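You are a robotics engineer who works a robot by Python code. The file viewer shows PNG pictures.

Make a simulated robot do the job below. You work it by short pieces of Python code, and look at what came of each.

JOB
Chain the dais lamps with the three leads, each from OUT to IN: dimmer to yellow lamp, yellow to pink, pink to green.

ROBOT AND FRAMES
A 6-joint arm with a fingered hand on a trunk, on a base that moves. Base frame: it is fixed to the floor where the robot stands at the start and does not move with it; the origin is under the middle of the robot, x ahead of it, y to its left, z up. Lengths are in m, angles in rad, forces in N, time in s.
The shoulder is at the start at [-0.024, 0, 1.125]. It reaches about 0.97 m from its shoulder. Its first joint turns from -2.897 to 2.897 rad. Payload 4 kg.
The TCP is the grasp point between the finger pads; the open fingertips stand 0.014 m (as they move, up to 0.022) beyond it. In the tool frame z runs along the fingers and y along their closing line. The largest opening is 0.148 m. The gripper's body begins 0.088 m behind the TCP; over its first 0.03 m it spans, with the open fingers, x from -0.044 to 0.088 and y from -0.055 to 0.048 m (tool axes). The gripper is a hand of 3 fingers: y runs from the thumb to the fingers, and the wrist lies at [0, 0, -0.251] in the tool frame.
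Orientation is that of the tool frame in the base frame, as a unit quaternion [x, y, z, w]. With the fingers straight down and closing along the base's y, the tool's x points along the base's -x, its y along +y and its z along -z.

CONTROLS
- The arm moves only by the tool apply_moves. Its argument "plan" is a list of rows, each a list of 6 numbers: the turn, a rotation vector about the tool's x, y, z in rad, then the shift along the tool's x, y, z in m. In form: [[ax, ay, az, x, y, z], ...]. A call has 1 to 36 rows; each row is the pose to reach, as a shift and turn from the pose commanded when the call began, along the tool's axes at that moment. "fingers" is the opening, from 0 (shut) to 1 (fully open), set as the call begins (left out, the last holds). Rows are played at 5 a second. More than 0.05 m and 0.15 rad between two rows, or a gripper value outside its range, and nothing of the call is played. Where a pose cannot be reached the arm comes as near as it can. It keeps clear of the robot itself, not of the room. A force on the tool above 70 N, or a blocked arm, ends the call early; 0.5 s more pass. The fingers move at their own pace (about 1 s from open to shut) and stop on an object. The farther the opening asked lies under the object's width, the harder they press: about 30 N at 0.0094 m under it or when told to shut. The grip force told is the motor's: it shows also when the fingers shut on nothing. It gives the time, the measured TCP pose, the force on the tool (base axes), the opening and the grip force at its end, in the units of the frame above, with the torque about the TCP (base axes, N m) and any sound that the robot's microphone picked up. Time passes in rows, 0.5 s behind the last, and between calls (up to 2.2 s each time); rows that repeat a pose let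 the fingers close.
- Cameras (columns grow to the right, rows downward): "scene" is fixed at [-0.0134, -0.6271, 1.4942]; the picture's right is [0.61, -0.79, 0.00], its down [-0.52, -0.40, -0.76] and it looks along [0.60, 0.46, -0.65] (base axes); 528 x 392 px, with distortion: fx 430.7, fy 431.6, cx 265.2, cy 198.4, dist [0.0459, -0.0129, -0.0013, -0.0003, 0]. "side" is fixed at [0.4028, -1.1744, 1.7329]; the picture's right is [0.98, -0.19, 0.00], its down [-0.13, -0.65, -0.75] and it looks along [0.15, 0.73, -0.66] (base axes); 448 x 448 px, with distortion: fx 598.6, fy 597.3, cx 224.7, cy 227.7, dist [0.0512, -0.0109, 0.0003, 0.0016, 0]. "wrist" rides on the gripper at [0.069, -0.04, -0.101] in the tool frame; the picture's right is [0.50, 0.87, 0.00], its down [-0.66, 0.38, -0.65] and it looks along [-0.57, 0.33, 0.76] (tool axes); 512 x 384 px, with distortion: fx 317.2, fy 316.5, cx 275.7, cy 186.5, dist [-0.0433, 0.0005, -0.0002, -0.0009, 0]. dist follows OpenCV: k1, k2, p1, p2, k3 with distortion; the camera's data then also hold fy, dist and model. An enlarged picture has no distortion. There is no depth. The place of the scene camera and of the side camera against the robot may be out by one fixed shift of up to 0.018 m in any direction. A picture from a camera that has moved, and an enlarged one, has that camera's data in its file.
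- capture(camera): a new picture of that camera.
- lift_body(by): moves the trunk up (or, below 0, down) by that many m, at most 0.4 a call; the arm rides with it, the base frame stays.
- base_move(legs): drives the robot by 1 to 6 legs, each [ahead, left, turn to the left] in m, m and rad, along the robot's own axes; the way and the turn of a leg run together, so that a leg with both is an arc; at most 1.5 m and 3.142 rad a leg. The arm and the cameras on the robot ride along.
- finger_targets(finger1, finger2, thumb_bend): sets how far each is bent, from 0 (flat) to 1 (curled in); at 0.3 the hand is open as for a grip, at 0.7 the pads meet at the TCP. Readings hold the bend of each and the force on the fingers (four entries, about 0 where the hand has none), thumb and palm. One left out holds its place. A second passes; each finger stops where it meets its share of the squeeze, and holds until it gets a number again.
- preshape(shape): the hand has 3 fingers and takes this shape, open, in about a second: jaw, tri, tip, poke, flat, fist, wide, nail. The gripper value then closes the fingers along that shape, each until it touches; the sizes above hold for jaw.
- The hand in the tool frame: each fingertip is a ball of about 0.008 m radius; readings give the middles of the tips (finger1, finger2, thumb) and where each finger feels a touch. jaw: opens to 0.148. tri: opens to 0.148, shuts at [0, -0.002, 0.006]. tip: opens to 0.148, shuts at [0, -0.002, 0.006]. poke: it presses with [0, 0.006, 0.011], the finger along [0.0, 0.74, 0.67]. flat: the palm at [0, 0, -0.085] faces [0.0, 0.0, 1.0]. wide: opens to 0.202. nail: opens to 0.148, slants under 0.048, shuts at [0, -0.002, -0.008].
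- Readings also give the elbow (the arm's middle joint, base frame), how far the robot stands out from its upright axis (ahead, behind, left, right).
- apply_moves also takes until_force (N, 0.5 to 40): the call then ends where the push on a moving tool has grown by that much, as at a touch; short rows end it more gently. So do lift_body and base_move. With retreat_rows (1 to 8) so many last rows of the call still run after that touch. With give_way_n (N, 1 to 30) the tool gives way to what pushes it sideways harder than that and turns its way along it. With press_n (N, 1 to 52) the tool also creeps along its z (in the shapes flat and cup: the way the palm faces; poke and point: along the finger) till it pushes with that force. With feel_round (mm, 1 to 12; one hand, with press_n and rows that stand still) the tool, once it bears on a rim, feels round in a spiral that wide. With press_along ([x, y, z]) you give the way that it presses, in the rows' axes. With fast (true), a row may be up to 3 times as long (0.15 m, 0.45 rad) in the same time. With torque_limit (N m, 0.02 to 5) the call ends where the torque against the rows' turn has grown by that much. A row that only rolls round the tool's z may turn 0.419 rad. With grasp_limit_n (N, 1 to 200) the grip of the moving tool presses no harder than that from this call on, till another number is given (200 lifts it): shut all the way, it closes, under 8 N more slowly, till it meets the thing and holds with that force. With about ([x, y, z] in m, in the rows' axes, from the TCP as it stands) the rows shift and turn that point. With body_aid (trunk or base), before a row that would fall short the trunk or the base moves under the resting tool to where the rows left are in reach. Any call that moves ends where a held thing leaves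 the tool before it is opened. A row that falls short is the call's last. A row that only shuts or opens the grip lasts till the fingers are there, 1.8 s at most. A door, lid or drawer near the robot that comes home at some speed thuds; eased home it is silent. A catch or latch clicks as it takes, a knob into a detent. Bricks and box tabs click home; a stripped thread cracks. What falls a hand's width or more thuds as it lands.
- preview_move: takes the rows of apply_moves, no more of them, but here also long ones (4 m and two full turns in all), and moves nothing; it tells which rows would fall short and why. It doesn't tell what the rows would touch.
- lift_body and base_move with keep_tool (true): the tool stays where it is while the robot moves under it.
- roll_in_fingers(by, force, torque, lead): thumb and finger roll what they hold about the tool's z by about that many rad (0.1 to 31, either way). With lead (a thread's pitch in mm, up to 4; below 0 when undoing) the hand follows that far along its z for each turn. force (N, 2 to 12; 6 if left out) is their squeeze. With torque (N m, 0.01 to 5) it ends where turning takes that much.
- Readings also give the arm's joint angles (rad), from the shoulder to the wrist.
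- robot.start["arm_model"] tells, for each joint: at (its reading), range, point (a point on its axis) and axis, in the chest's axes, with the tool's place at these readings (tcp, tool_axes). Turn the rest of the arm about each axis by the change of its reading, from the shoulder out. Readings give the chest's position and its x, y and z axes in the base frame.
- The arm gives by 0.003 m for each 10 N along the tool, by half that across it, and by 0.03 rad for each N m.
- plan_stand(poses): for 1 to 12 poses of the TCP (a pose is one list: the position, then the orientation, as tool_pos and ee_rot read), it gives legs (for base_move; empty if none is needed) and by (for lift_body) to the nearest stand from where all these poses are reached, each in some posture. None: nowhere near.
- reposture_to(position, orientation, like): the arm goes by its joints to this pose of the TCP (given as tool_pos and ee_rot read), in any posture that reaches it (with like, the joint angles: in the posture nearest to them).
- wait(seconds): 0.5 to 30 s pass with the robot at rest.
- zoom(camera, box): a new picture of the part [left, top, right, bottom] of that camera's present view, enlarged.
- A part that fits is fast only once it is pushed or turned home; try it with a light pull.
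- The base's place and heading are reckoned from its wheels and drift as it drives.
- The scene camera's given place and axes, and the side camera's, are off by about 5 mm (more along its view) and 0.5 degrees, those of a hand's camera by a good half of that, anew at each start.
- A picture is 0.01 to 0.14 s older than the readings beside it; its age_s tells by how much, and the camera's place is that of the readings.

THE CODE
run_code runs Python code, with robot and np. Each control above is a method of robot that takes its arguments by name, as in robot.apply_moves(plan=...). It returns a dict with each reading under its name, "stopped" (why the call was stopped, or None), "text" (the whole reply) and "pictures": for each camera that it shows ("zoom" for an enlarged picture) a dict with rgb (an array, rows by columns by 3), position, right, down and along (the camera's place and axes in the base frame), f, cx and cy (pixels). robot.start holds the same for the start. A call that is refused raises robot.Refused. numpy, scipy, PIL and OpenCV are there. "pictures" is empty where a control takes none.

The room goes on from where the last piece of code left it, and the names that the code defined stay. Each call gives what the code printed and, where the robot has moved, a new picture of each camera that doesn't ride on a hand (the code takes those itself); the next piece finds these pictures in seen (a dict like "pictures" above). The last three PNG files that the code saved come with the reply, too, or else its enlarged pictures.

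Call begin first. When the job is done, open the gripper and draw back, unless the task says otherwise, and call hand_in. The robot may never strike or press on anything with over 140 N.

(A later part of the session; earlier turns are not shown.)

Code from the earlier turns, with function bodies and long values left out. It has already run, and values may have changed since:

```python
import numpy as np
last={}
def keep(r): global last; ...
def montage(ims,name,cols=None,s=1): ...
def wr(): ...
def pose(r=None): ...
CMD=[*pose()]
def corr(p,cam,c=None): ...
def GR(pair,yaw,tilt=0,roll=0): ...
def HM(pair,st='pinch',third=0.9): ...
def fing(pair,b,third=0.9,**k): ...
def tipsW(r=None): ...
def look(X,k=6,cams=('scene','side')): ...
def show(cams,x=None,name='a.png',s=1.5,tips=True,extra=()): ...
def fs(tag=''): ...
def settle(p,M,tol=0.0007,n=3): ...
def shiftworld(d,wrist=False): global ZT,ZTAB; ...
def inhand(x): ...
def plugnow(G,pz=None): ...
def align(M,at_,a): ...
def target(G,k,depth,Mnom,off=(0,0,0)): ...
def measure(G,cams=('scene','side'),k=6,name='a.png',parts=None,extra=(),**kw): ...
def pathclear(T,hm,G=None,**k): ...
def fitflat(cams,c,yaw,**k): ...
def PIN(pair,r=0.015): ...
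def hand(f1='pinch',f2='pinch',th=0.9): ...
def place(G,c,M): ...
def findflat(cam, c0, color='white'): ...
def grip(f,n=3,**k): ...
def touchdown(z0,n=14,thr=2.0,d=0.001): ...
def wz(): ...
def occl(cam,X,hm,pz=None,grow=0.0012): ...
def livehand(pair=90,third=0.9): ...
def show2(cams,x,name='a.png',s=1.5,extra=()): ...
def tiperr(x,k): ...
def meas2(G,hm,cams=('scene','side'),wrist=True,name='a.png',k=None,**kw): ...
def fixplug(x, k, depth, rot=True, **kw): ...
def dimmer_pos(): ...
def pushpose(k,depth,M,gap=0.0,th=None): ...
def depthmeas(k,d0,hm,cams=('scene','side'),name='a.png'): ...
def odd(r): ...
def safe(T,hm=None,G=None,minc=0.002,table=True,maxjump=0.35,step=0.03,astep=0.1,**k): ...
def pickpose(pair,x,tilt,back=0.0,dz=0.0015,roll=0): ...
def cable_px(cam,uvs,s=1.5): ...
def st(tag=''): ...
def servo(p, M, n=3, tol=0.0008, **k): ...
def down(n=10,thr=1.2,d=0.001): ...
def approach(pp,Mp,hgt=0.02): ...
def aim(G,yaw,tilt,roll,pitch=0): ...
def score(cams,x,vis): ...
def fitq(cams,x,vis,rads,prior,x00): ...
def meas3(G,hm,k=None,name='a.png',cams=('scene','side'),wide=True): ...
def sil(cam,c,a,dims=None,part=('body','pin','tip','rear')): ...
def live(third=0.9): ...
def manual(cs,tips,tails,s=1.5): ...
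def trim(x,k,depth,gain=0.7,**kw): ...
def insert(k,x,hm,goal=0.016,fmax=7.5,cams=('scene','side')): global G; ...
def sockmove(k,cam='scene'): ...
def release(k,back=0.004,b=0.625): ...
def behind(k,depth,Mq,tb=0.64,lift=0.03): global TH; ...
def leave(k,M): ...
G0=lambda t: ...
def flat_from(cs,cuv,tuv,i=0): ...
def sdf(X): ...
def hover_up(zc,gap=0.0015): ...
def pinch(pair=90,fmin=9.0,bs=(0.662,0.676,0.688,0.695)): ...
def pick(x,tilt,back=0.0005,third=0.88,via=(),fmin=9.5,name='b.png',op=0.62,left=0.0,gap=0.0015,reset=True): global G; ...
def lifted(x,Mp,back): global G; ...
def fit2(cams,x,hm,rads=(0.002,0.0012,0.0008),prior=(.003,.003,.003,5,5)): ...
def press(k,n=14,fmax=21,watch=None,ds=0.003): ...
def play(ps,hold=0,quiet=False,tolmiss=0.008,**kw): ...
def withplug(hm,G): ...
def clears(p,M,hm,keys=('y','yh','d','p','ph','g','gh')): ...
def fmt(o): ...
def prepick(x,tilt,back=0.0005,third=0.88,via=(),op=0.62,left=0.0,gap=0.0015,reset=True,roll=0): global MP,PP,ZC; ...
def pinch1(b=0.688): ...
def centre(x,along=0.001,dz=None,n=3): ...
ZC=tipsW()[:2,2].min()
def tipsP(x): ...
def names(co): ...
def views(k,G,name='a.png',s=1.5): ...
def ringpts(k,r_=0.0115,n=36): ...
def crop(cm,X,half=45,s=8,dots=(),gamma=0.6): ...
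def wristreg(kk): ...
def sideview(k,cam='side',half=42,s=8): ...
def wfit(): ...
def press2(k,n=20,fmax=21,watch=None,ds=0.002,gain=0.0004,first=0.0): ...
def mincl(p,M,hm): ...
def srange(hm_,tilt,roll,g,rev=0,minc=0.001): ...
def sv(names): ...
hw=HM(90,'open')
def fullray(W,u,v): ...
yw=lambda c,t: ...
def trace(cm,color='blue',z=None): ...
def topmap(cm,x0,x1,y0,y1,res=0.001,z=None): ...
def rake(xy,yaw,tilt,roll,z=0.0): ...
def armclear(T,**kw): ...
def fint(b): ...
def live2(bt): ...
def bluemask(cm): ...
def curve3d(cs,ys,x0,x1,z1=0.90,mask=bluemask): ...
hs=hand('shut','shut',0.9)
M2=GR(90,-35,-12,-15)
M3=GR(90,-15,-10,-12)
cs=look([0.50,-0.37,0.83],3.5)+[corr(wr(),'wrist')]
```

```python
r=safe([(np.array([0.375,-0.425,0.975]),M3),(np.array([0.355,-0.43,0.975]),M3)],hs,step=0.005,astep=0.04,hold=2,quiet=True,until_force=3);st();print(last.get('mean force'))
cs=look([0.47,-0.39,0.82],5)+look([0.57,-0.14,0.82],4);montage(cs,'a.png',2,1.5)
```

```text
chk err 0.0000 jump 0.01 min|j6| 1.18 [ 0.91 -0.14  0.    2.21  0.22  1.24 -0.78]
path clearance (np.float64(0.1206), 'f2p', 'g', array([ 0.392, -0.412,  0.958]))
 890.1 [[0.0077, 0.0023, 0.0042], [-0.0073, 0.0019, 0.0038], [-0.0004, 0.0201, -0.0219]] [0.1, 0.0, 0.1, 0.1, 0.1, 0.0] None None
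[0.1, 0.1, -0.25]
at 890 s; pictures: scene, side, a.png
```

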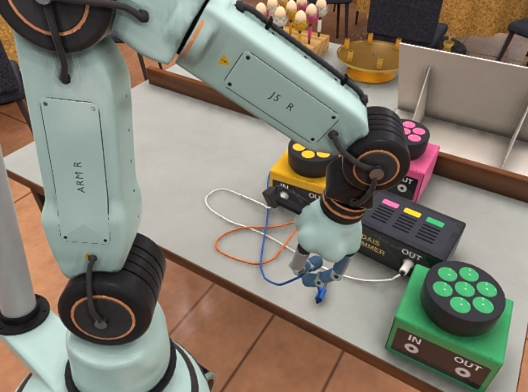

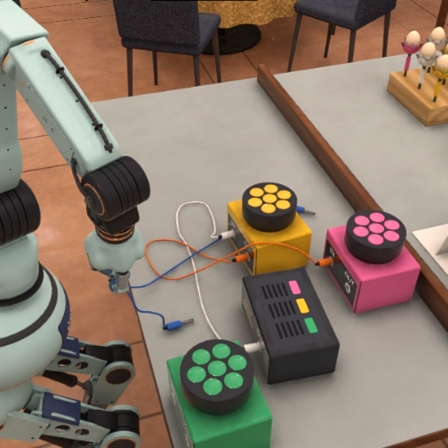

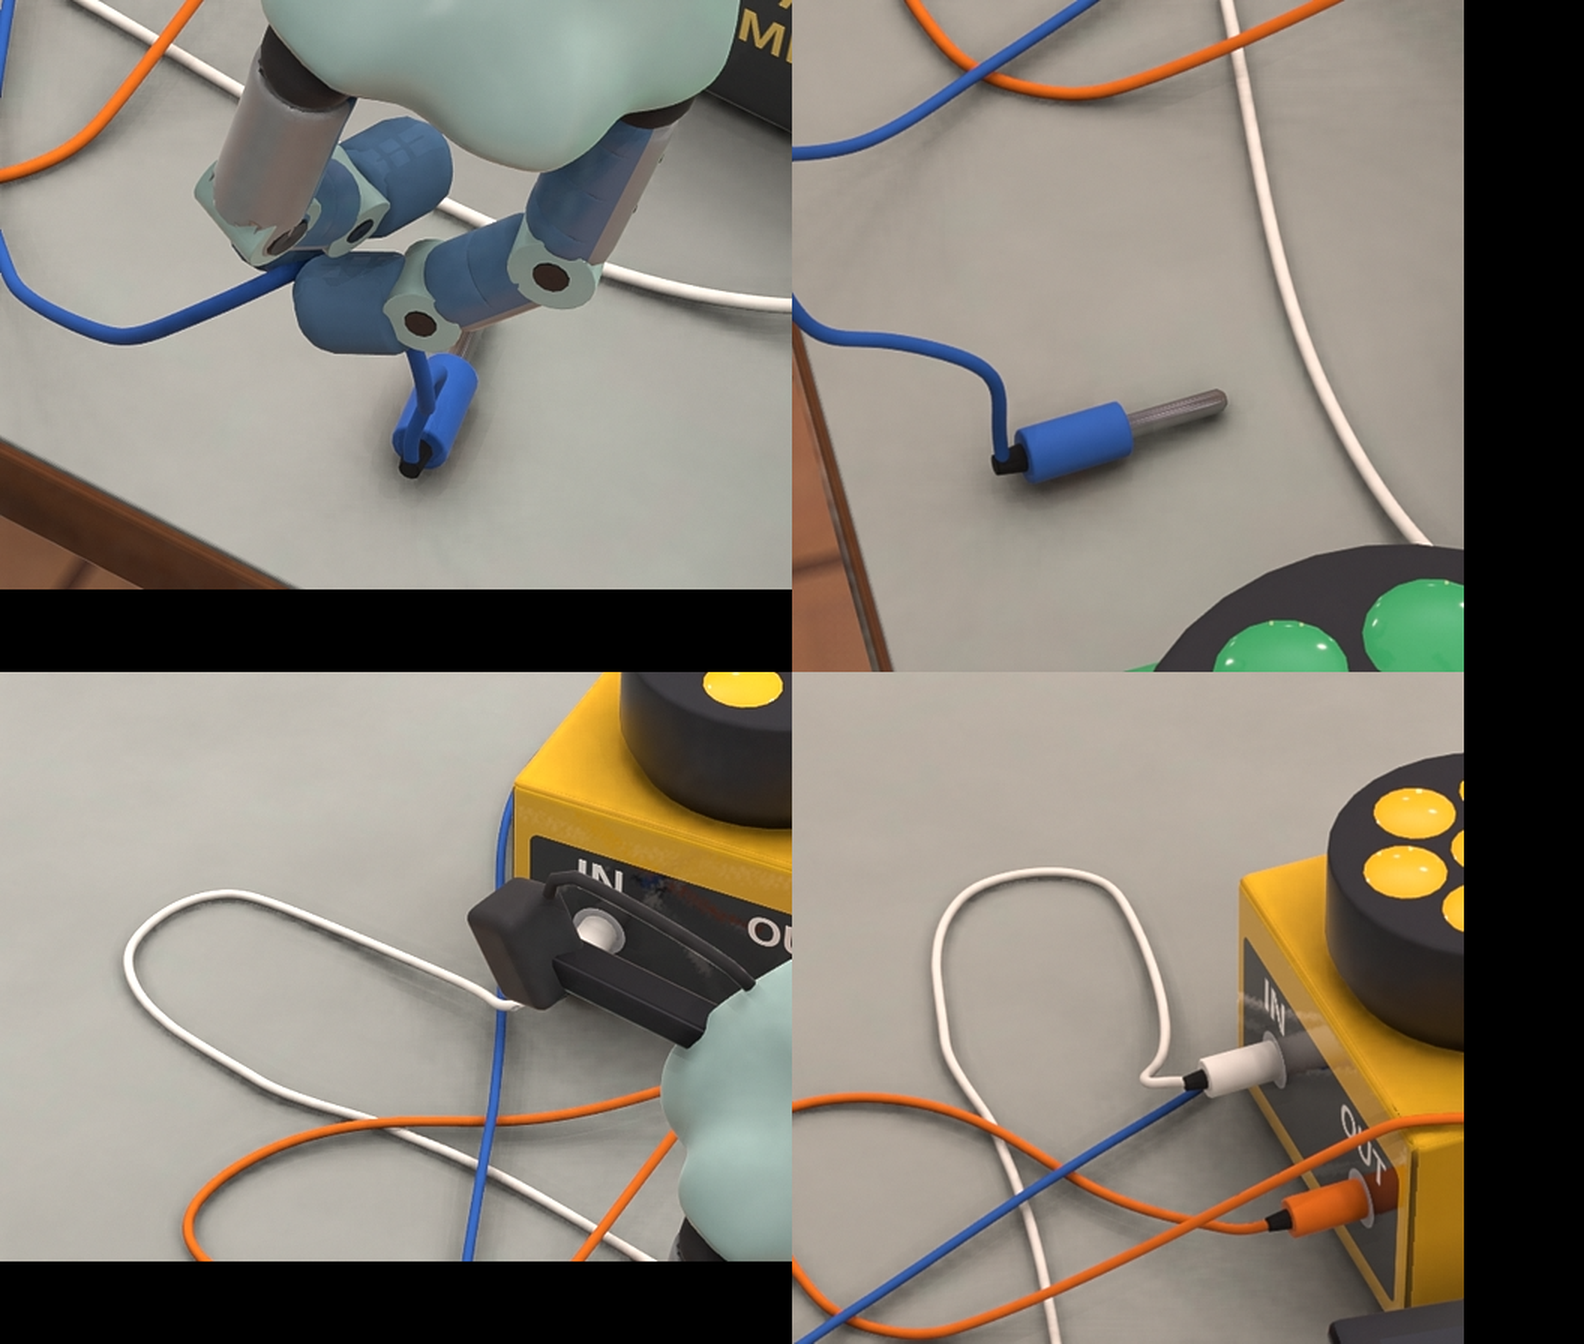

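```python
M4=GR(90,-55,-12,-5)
r=safe([(np.array([0.385,-0.385,0.94]),GR(90,-25,-10,-10)),(np.array([0.415,-0.33,0.88]),GR(90,-45,-12,-5)),(np.array([0.44,-0.30,0.84]),M4)],hs,step=0.006,astep=0.04,hold=2,quiet=True,until_force=3);st()
cs=look([0.47,-0.34,0.82],3.5);montage(cs,'a.png',2,1.5)
```

```text
chk err 0.0000 jump 0.04 min|j6| 0.68 [0.36 0.04 0.   2.42 0.42 0.68 0.25]
path clearance (np.float64(0.0227), 'f2d', 'table', array([ 0.44, -0.3 ,  0.84]))
 899.7 [[0.008, 0.0013, 0.0034], [-0.0073, 0.0019, 0.0038], [0.0002, 0.0203, -0.0201]] [0.1, 0.1, 0.1, 0.1, 0.1, 0.0] None None
at 900 s; pictures: scene, side, a.png
```

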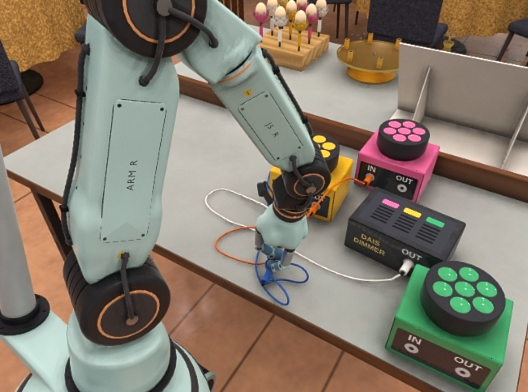

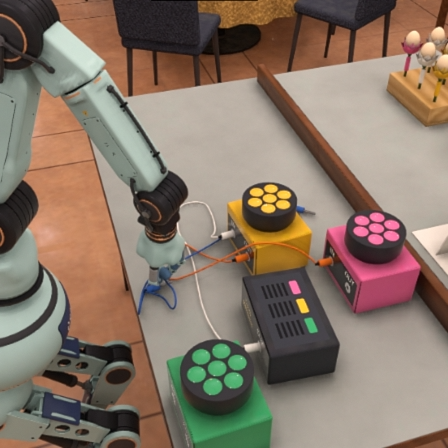

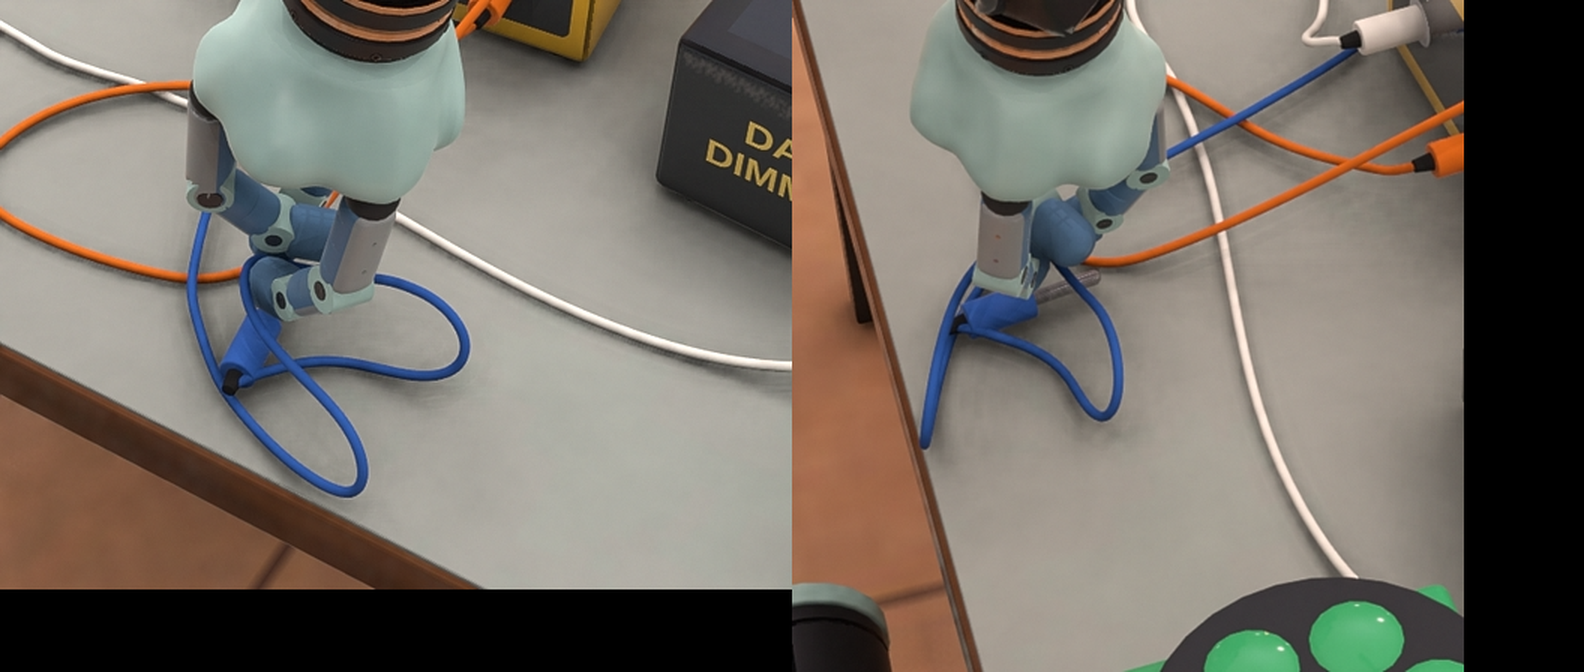

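```python
r=safe([(np.array([0.44,-0.34,0.92]),GR(90,-45,-8,-5)),(np.array([0.455,-0.42,0.975]),GR(90,-45,-5,-3)),(np.array([0.47,-0.475,0.99]),GR(90,-60,-3,0))],hs,step=0.006,astep=0.04,hold=4,quiet=True,until_force=3);st()
cs=look([0.47,-0.38,0.87],3);montage(cs,'a.png',2,1.5)
```

```text
chk err 0.0000 jump 0.02 min|j6| 0.69 [ 0.71 -0.03  0.    1.97  0.16  1.11  0.27]
path clearance (np.float64(0.0272), 'f2d', 'table', array([ 0.44 , -0.302,  0.844]))
 911.1 [[0.008, 0.0013, 0.0034], [-0.0073, 0.0019, 0.0038], [-0.0002, 0.0203, -0.0224]] [0.0, 0.1, 0.0, 0.1, 0.0, 0.0] None None
at 911 s; pictures: scene, side, a.png
```

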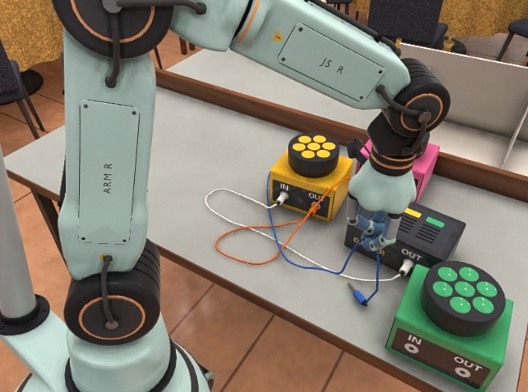

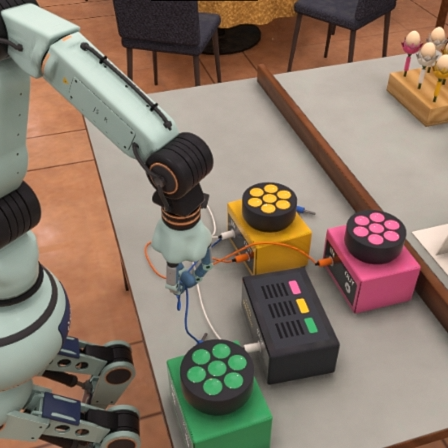

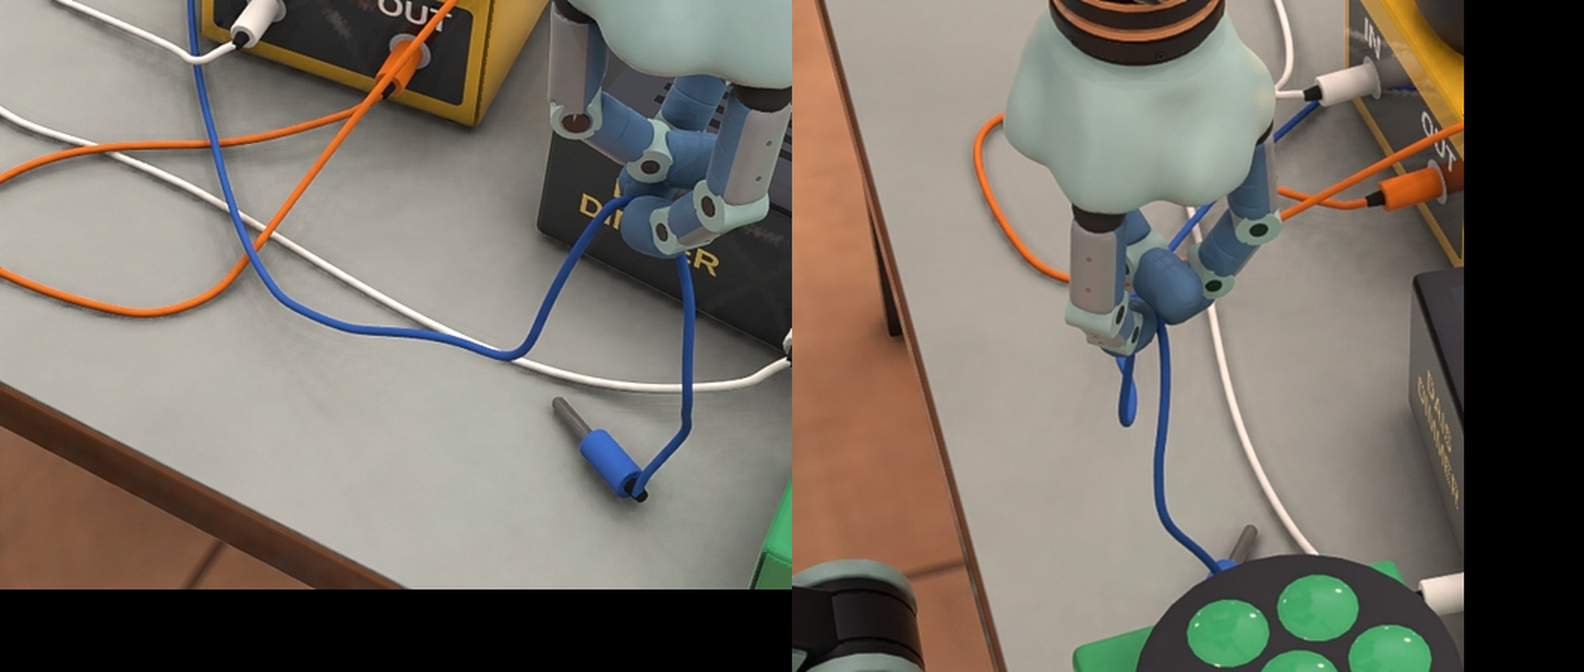

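```python
ims=[]
for P_,M_ in (([0.45,-0.45,0.935],GR(90,-75,-8,0)),([0.43,-0.40,0.885],GR(90,-88,-14,0))):
    r=safe([(np.array(P_),M_)],hs,step=0.006,astep=0.04,hold=3,quiet=True,until_force=3);ims+=look([0.46,-0.40,0.84],3.3)
montage(ims,'a.png',2,1.5)
```

```text
chk err 0.0000 jump 0.02 min|j6| 1.01 [0.72 0.01 0.   2.11 0.24 1.01 0.45]
path clearance (np.float64(0.0861), 'thd', 'g', array([ 0.45 , -0.45 ,  0.935]))
chk err 0.0000 jump 0.02 min|j6| 0.89 [0.7  0.03 0.   2.28 0.4  0.89 0.56]
path clearance (np.float64(0.0681), 'f1d', 'table', array([ 0.43 , -0.4  ,  0.885]))
at 920 s; pictures: scene, side, a.png
```

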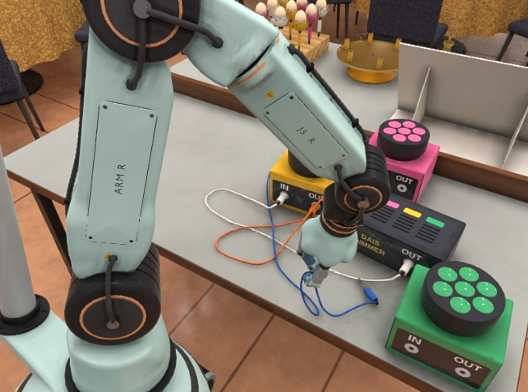

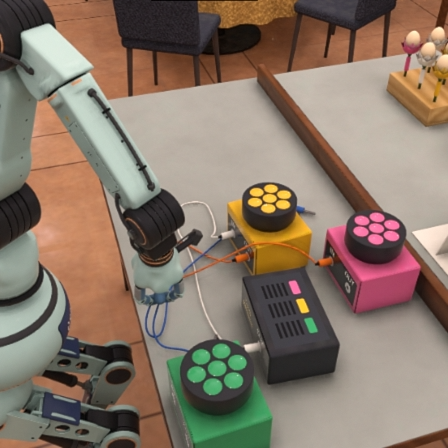

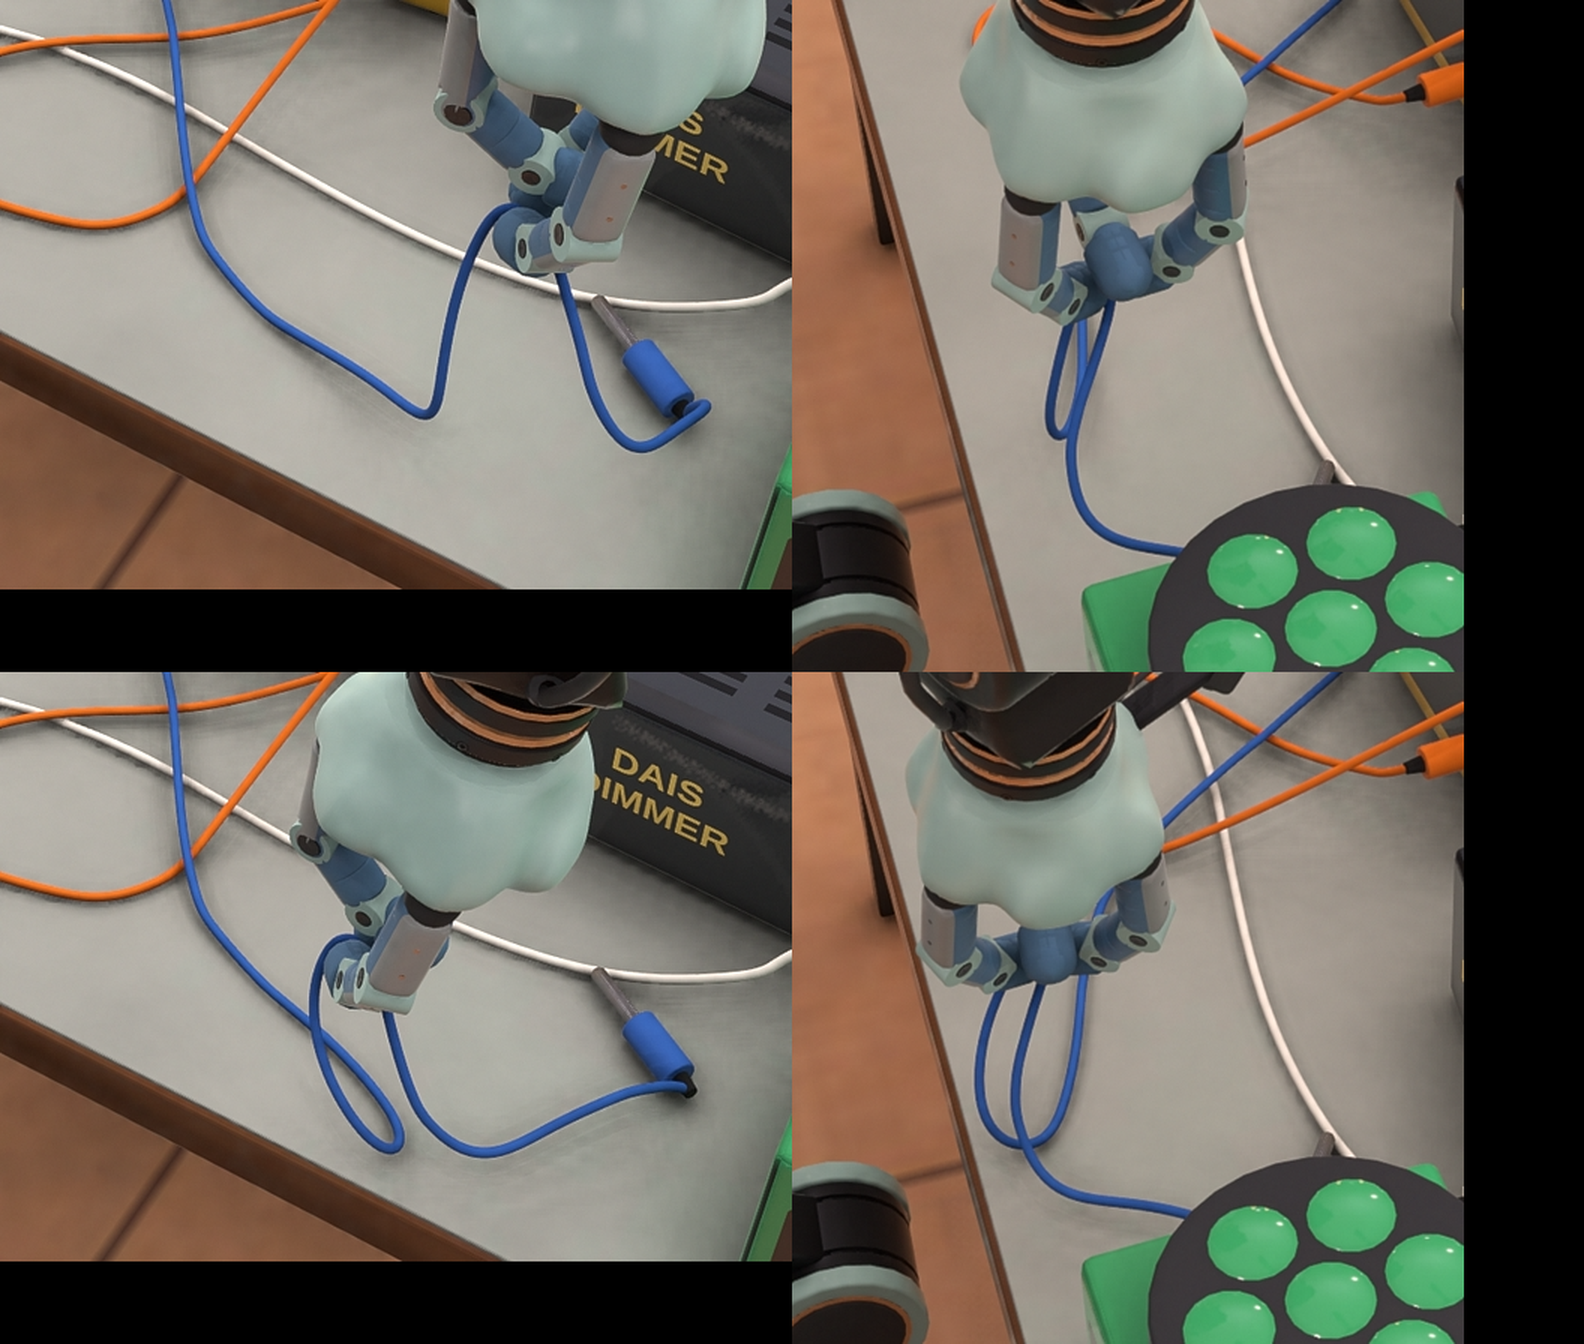

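```python
ims=[]
for P_,M_ in (([0.43,-0.32,0.86],GR(90,-90,-18,2)),([0.43,-0.255,0.845],GR(90,-90,-20,8))):
    r=safe([(np.array(P_),M_)],hs,step=0.006,astep=0.04,hold=3,quiet=True,until_force=3);ims+=look([0.46,-0.36,0.83],3.3)
montage(ims,'a.png',2,1.5)
```

```text
chk err 0.0000 jump 0.02 min|j6| 0.81 [0.51 0.02 0.   2.4  0.49 0.81 0.68]
path clearance (np.float64(0.0428), 'f1d', 'table', array([ 0.43, -0.32,  0.86]))
chk err 0.0000 jump 0.02 min|j6| 0.80 [0.3  0.06 0.   2.4  0.5  0.8  0.89]
path clearance (np.float64(0.0272), 'f1d', 'table', array([ 0.43 , -0.255,  0.845]))
at 928 s; pictures: scene, side, a.png
```

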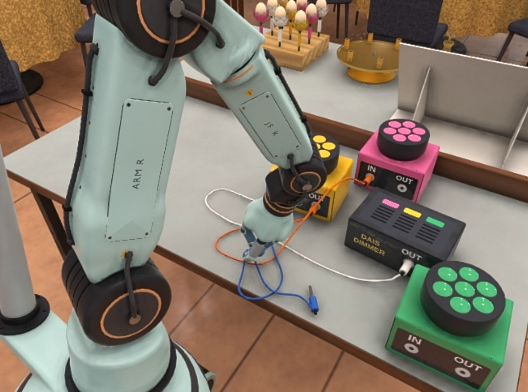

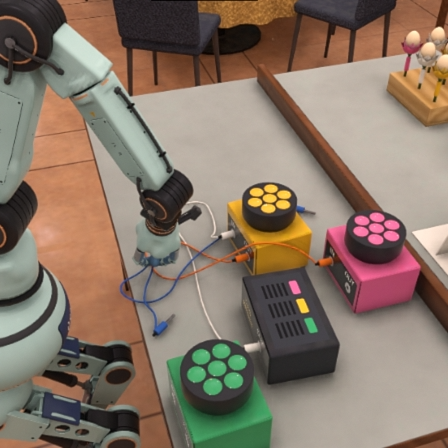

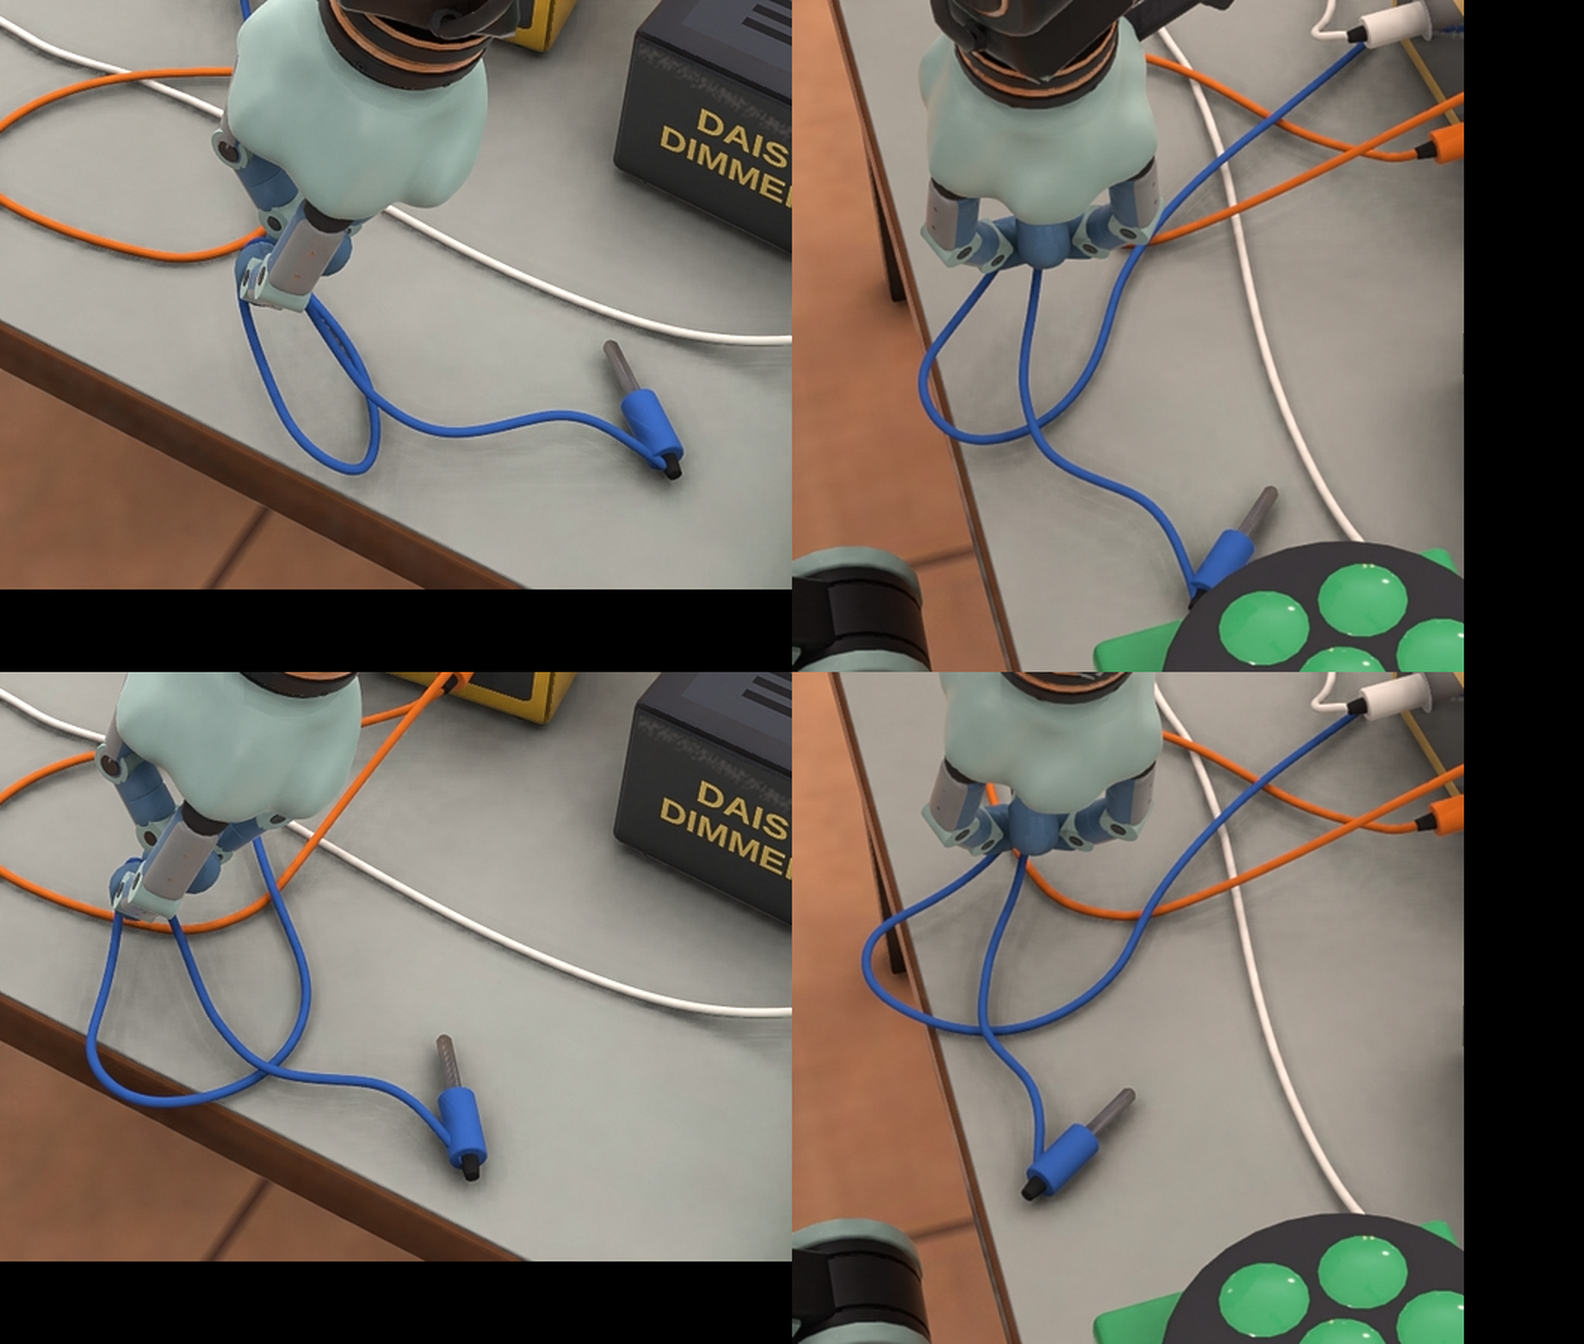

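```python
ims=[]
r=safe([(np.array([0.455,-0.33,0.91]),GR(90,-80,-12,2)),(np.array([0.47,-0.385,0.97]),GR(90,-65,-5,0)),(np.array([0.46,-0.42,0.99]),GR(90,-60,-3,0))],hs,step=0.006,astep=0.04,hold=3,quiet=True,until_force=3);ims+=look([0.46,-0.38,0.85],3.3)
r=safe([(np.array([0.44,-0.395,0.935]),GR(90,-75,-10,0)),(np.array([0.42,-0.35,0.885]),GR(90,-88,-16,0))],hs,step=0.006,astep=0.04,hold=3,quiet=True,until_force=3);ims+=look([0.46,-0.38,0.83],3.3)
montage(ims,'a.png',2,1.5)
```

```text
chk err 0.0000 jump 0.02 min|j6| 0.81 [ 0.6  -0.14  0.    2.08  0.15  1.09  0.38]
path clearance (np.float64(0.0303), 'f1d', 'table', array([ 0.431, -0.259,  0.848]))
chk err 0.0000 jump 0.02 min|j6| 0.87 [ 0.61 -0.05  0.    2.38  0.44  0.87  0.61]
path clearance (np.float64(0.0681), 'f1d', 'table', array([ 0.42 , -0.35 ,  0.885]))
at 945 s; pictures: scene, side, a.png
```

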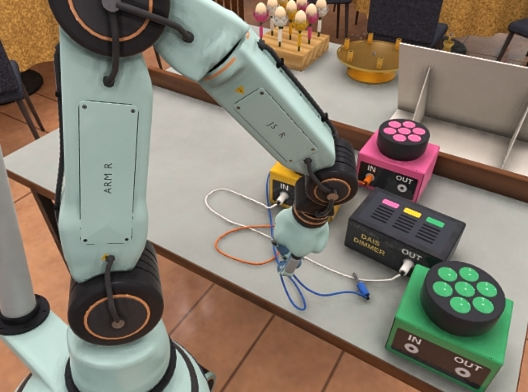

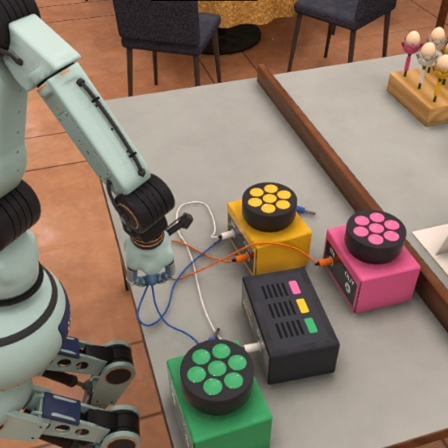

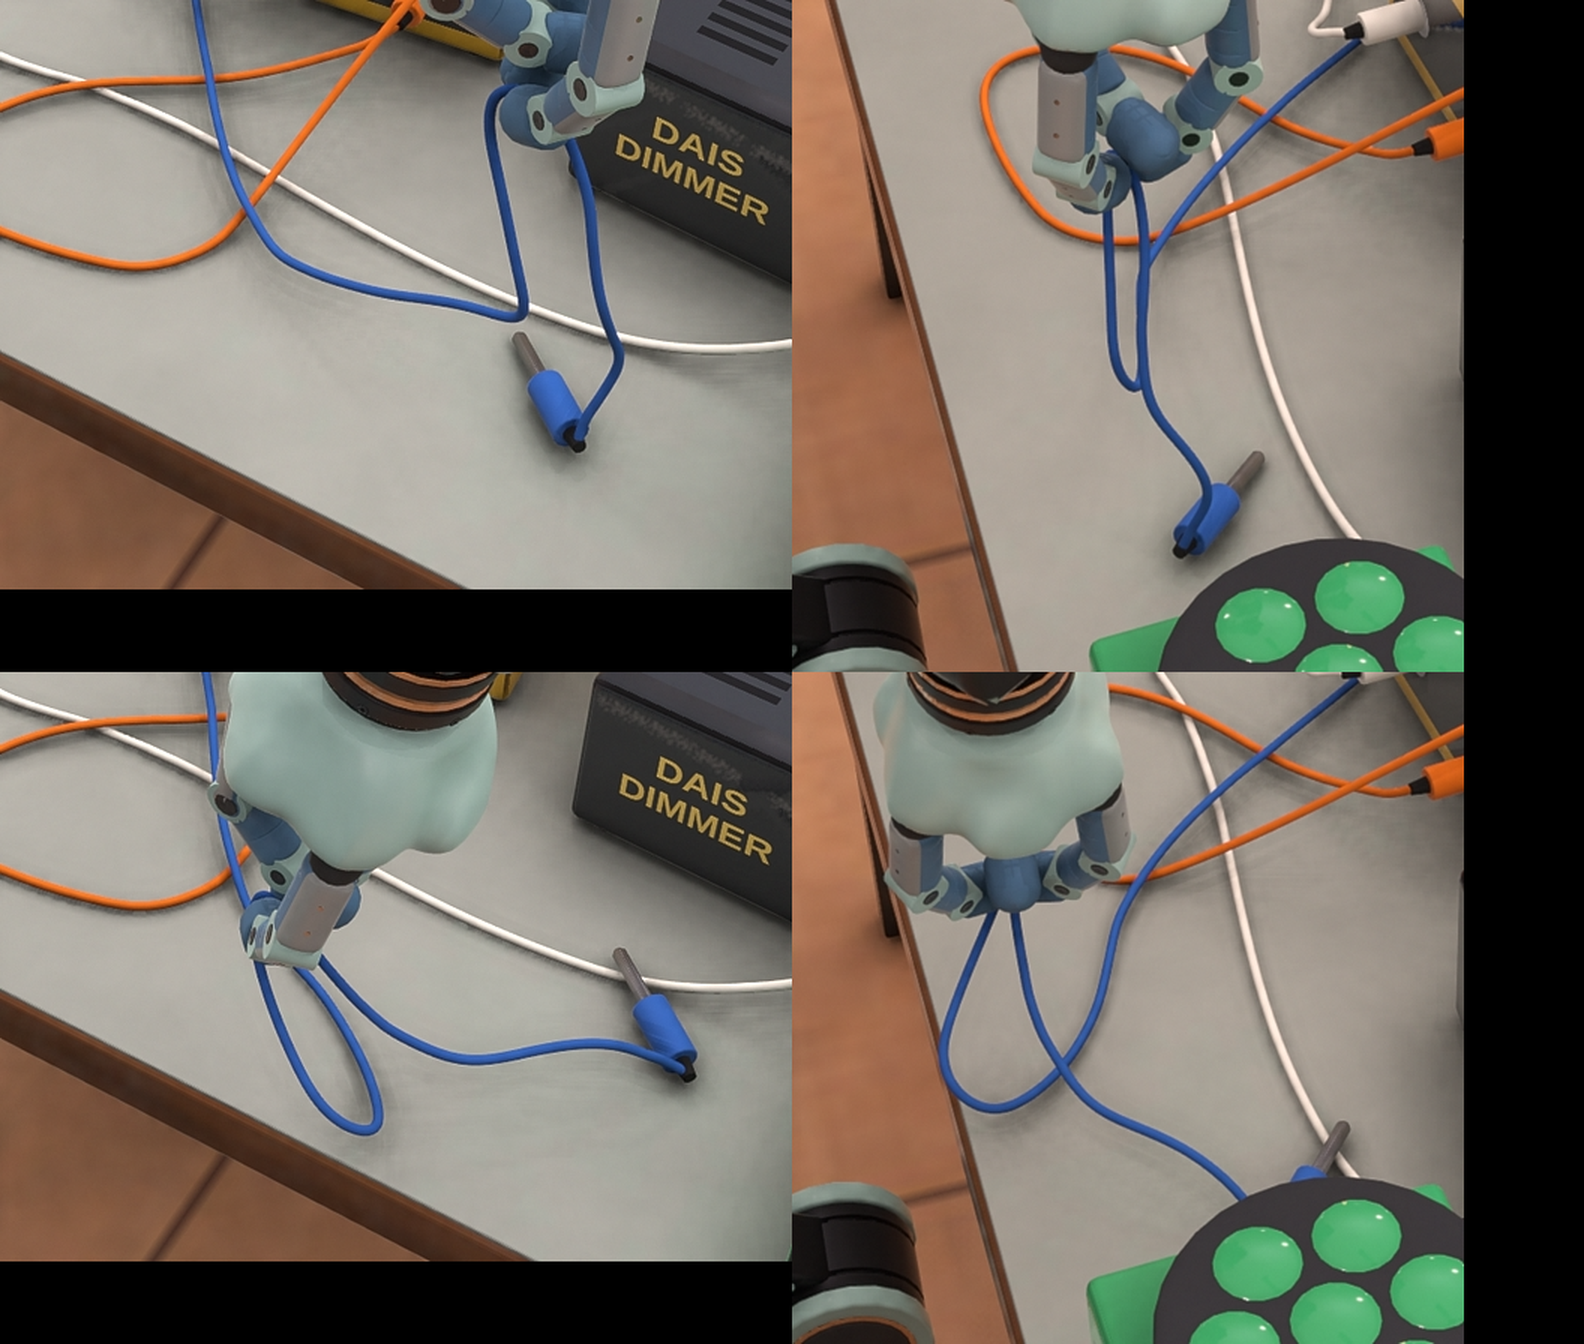

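```python
ims=[]
r=safe([(np.array([0.42,-0.318,0.845]),GR(90,-88,-20,4))],hs,step=0.005,astep=0.04,hold=3,quiet=True,until_force=3);ims+=look([0.46,-0.39,0.82],3.3)
fing(90,0.60,None);keep(robot.wait(seconds=1));CMD[:]=pose()
safe([(CMD[0]+[0,0,0.08],CMD[1])],hw,step=0.015,hold=3,quiet=True);ims+=look([0.46,-0.39,0.82],3.3)
montage(ims,'a.png',2,1.5)
```

```text
chk err 0.0000 jump 0.02 min|j6| 0.82 [0.52 0.07 0.   2.4  0.5  0.82 0.63]
path clearance (np.float64(0.0276), 'f1d', 'table', array([ 0.42 , -0.318,  0.845]))
chk err 0.0000 jump 0.04 min|j6| 0.86 [ 0.55 -0.12  0.    2.32  0.41  1.07  0.74]
path clearance (np.float64(0.0301), 'f1d', 'table', array([ 0.418, -0.319,  0.852]))
at 953 s; pictures: scene, side, a.png
```

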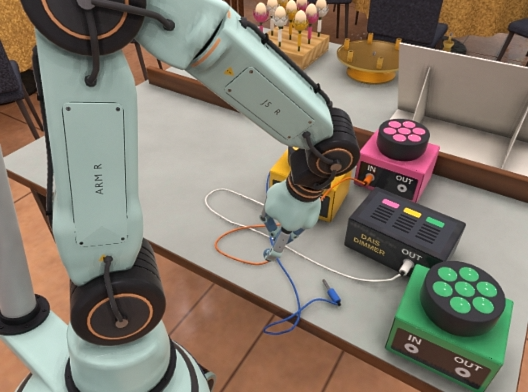

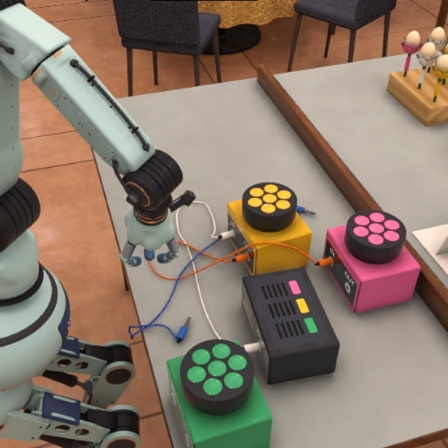

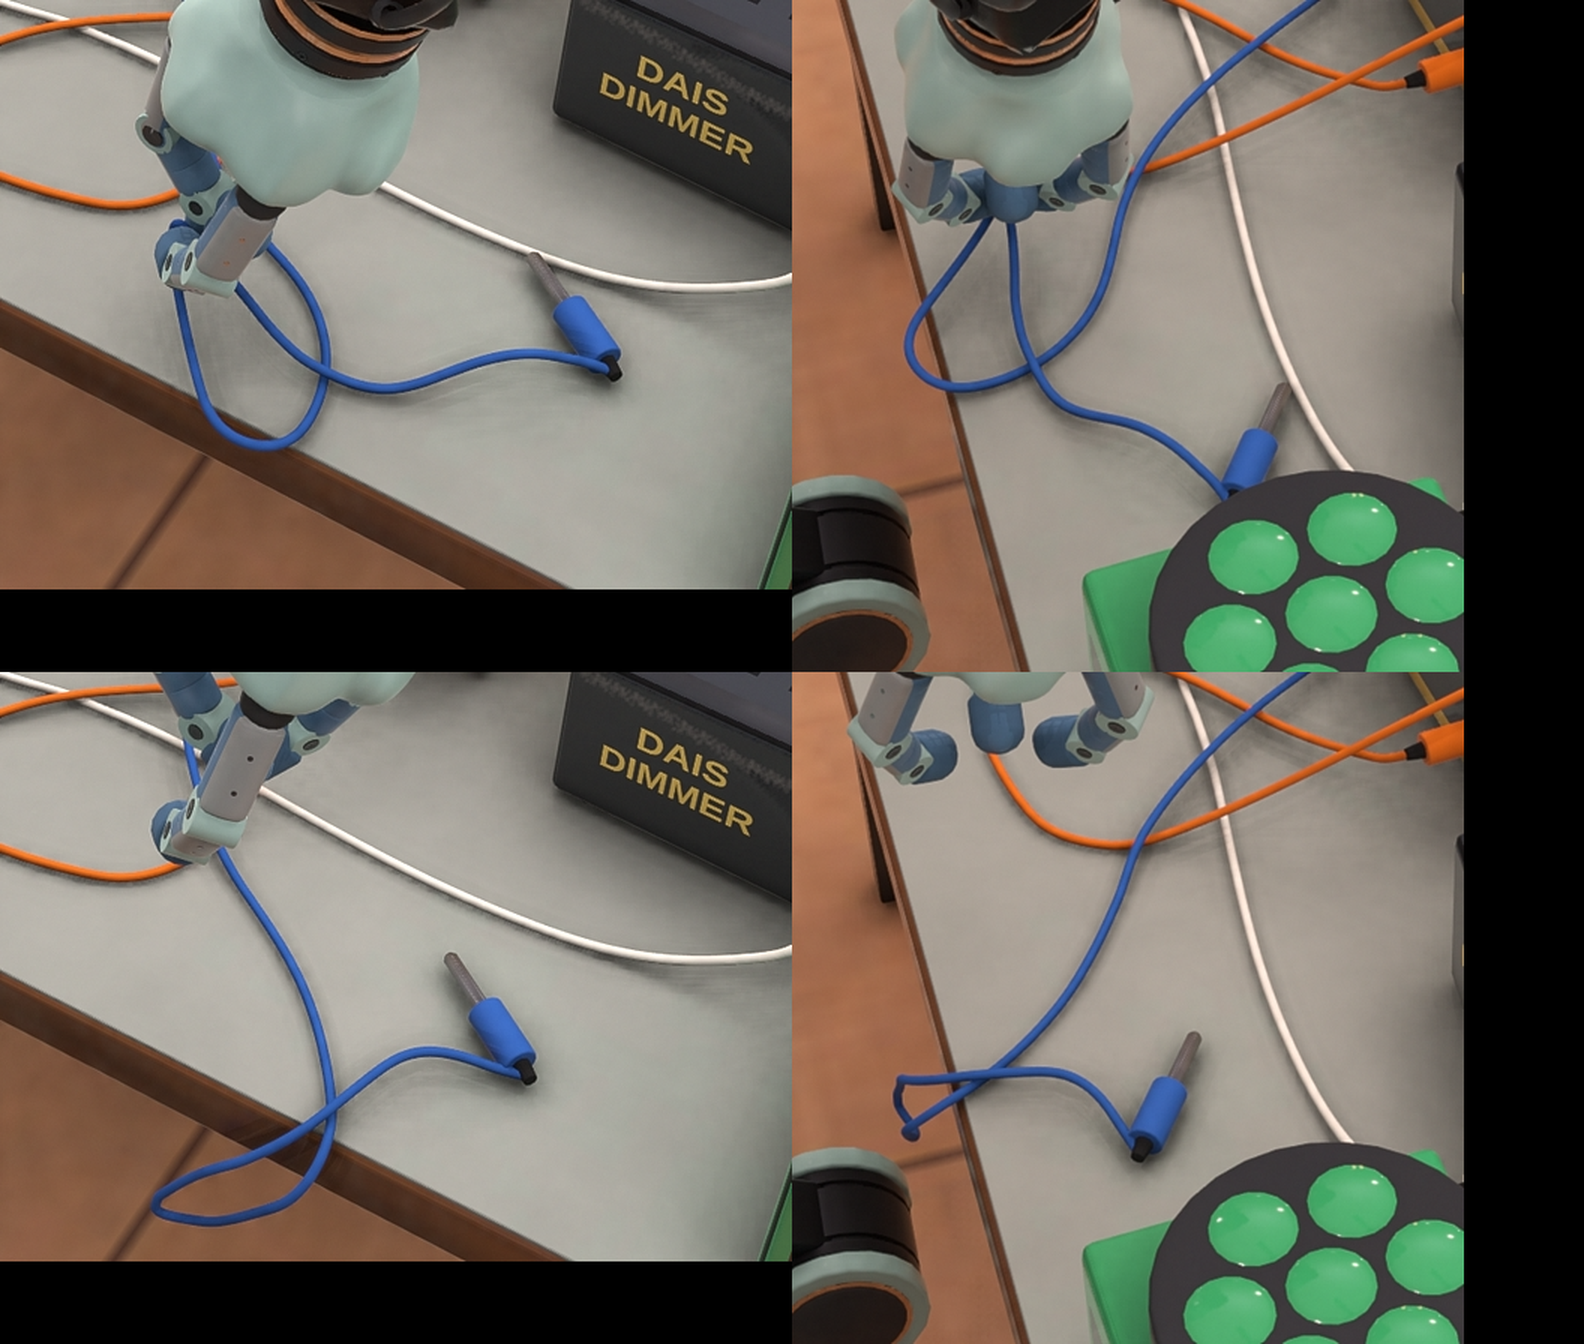

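```python
cs=look([0.455,-0.435,0.81],6)
cB=findflat(cs[1],[0.455,-0.435,0.809],'blue');xB=fitflat(cs,cB,62);print(xB)
T=[(np.array([0.44,-0.37,0.93]),GR(90,-30,-5,0)),(np.array([0.45,-0.42,0.90]),GR(90,30,0,0))]
print(prepick(xB,0,back=0.001,via=T,gap=0.001,third=0.935,op=0.63))
centre(xB,0.003,None)
cs=look(xB[:3],6)+[corr(wz(),'wrist')];x_=fit2(cs[2:],xB,HM(90,'open'),prior=(.003,.003,.0003,3,.3));show2(cs,x_,'a.png');tipsP(x_);print(tipsW()[:2,2],ZC)
```

```text
plug c [ 0.4648 -0.4368  0.8087] yaw 61.0 pitch 0.0 inl 124/133 []
[ 0.4648 -0.4368  0.8087 60.984   0.0004]
pick clearance (np.float64(0.0612), 'palm', 'g')
chk err 0.0000 jump 0.09 min|j6| 0.52 [ 0.59  0.19  0.    2.28  0.22  0.52 -1.83]
chk err 0.0000 jump 0.09 min|j6| 0.70 [ 0.61  0.05  0.    2.24  0.17  0.7  -1.79]
path clearance (np.float64(0.0595), 'f1d', 'table', array([ 0.461, -0.444,  0.876]))
servo err [-0.2819 -0.9696  0.1988]
down 4 [0.8077 0.8094] [0.05, 0.36, 1.34] [2.0, 0.0] [[0.0154, 0.0074, 0.0157], None, None]
raised [0.0021 0.0018] [0.0, 0.0]
 975.4 [[0.0171, 0.0094, 0.0055], [-0.0166, 0.0106, 0.0059], [0.0004, 0.0239, -0.0262]] [0.0, 0.0, 0.1, 0.0, 0.0, 0.1] None None
[0.0021 0.0018] [-0.3819 -0.9696 -0.3012]
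tips in plug frame [[ -0.1  16.9   1.1]
 [  1.  -16.8   0.9]]
True
tips in plug frame [[  2.7  16.2  -0.1]
 [  4.2 -17.4   0.3]] [0.0, 0.1]
plug [ 0.4649 -0.4355  0.8087 61.0022 -0.0203] woff [0.1 0. ] inl 52/62 [62]
tips in plug frame [[  1.5  15.6  -0.1]
 [  2.9 -18.    0.3]]
[0.8086 0.809 ] 0.8077217975460736
at 978 s; pictures: scene, side, a.png
```

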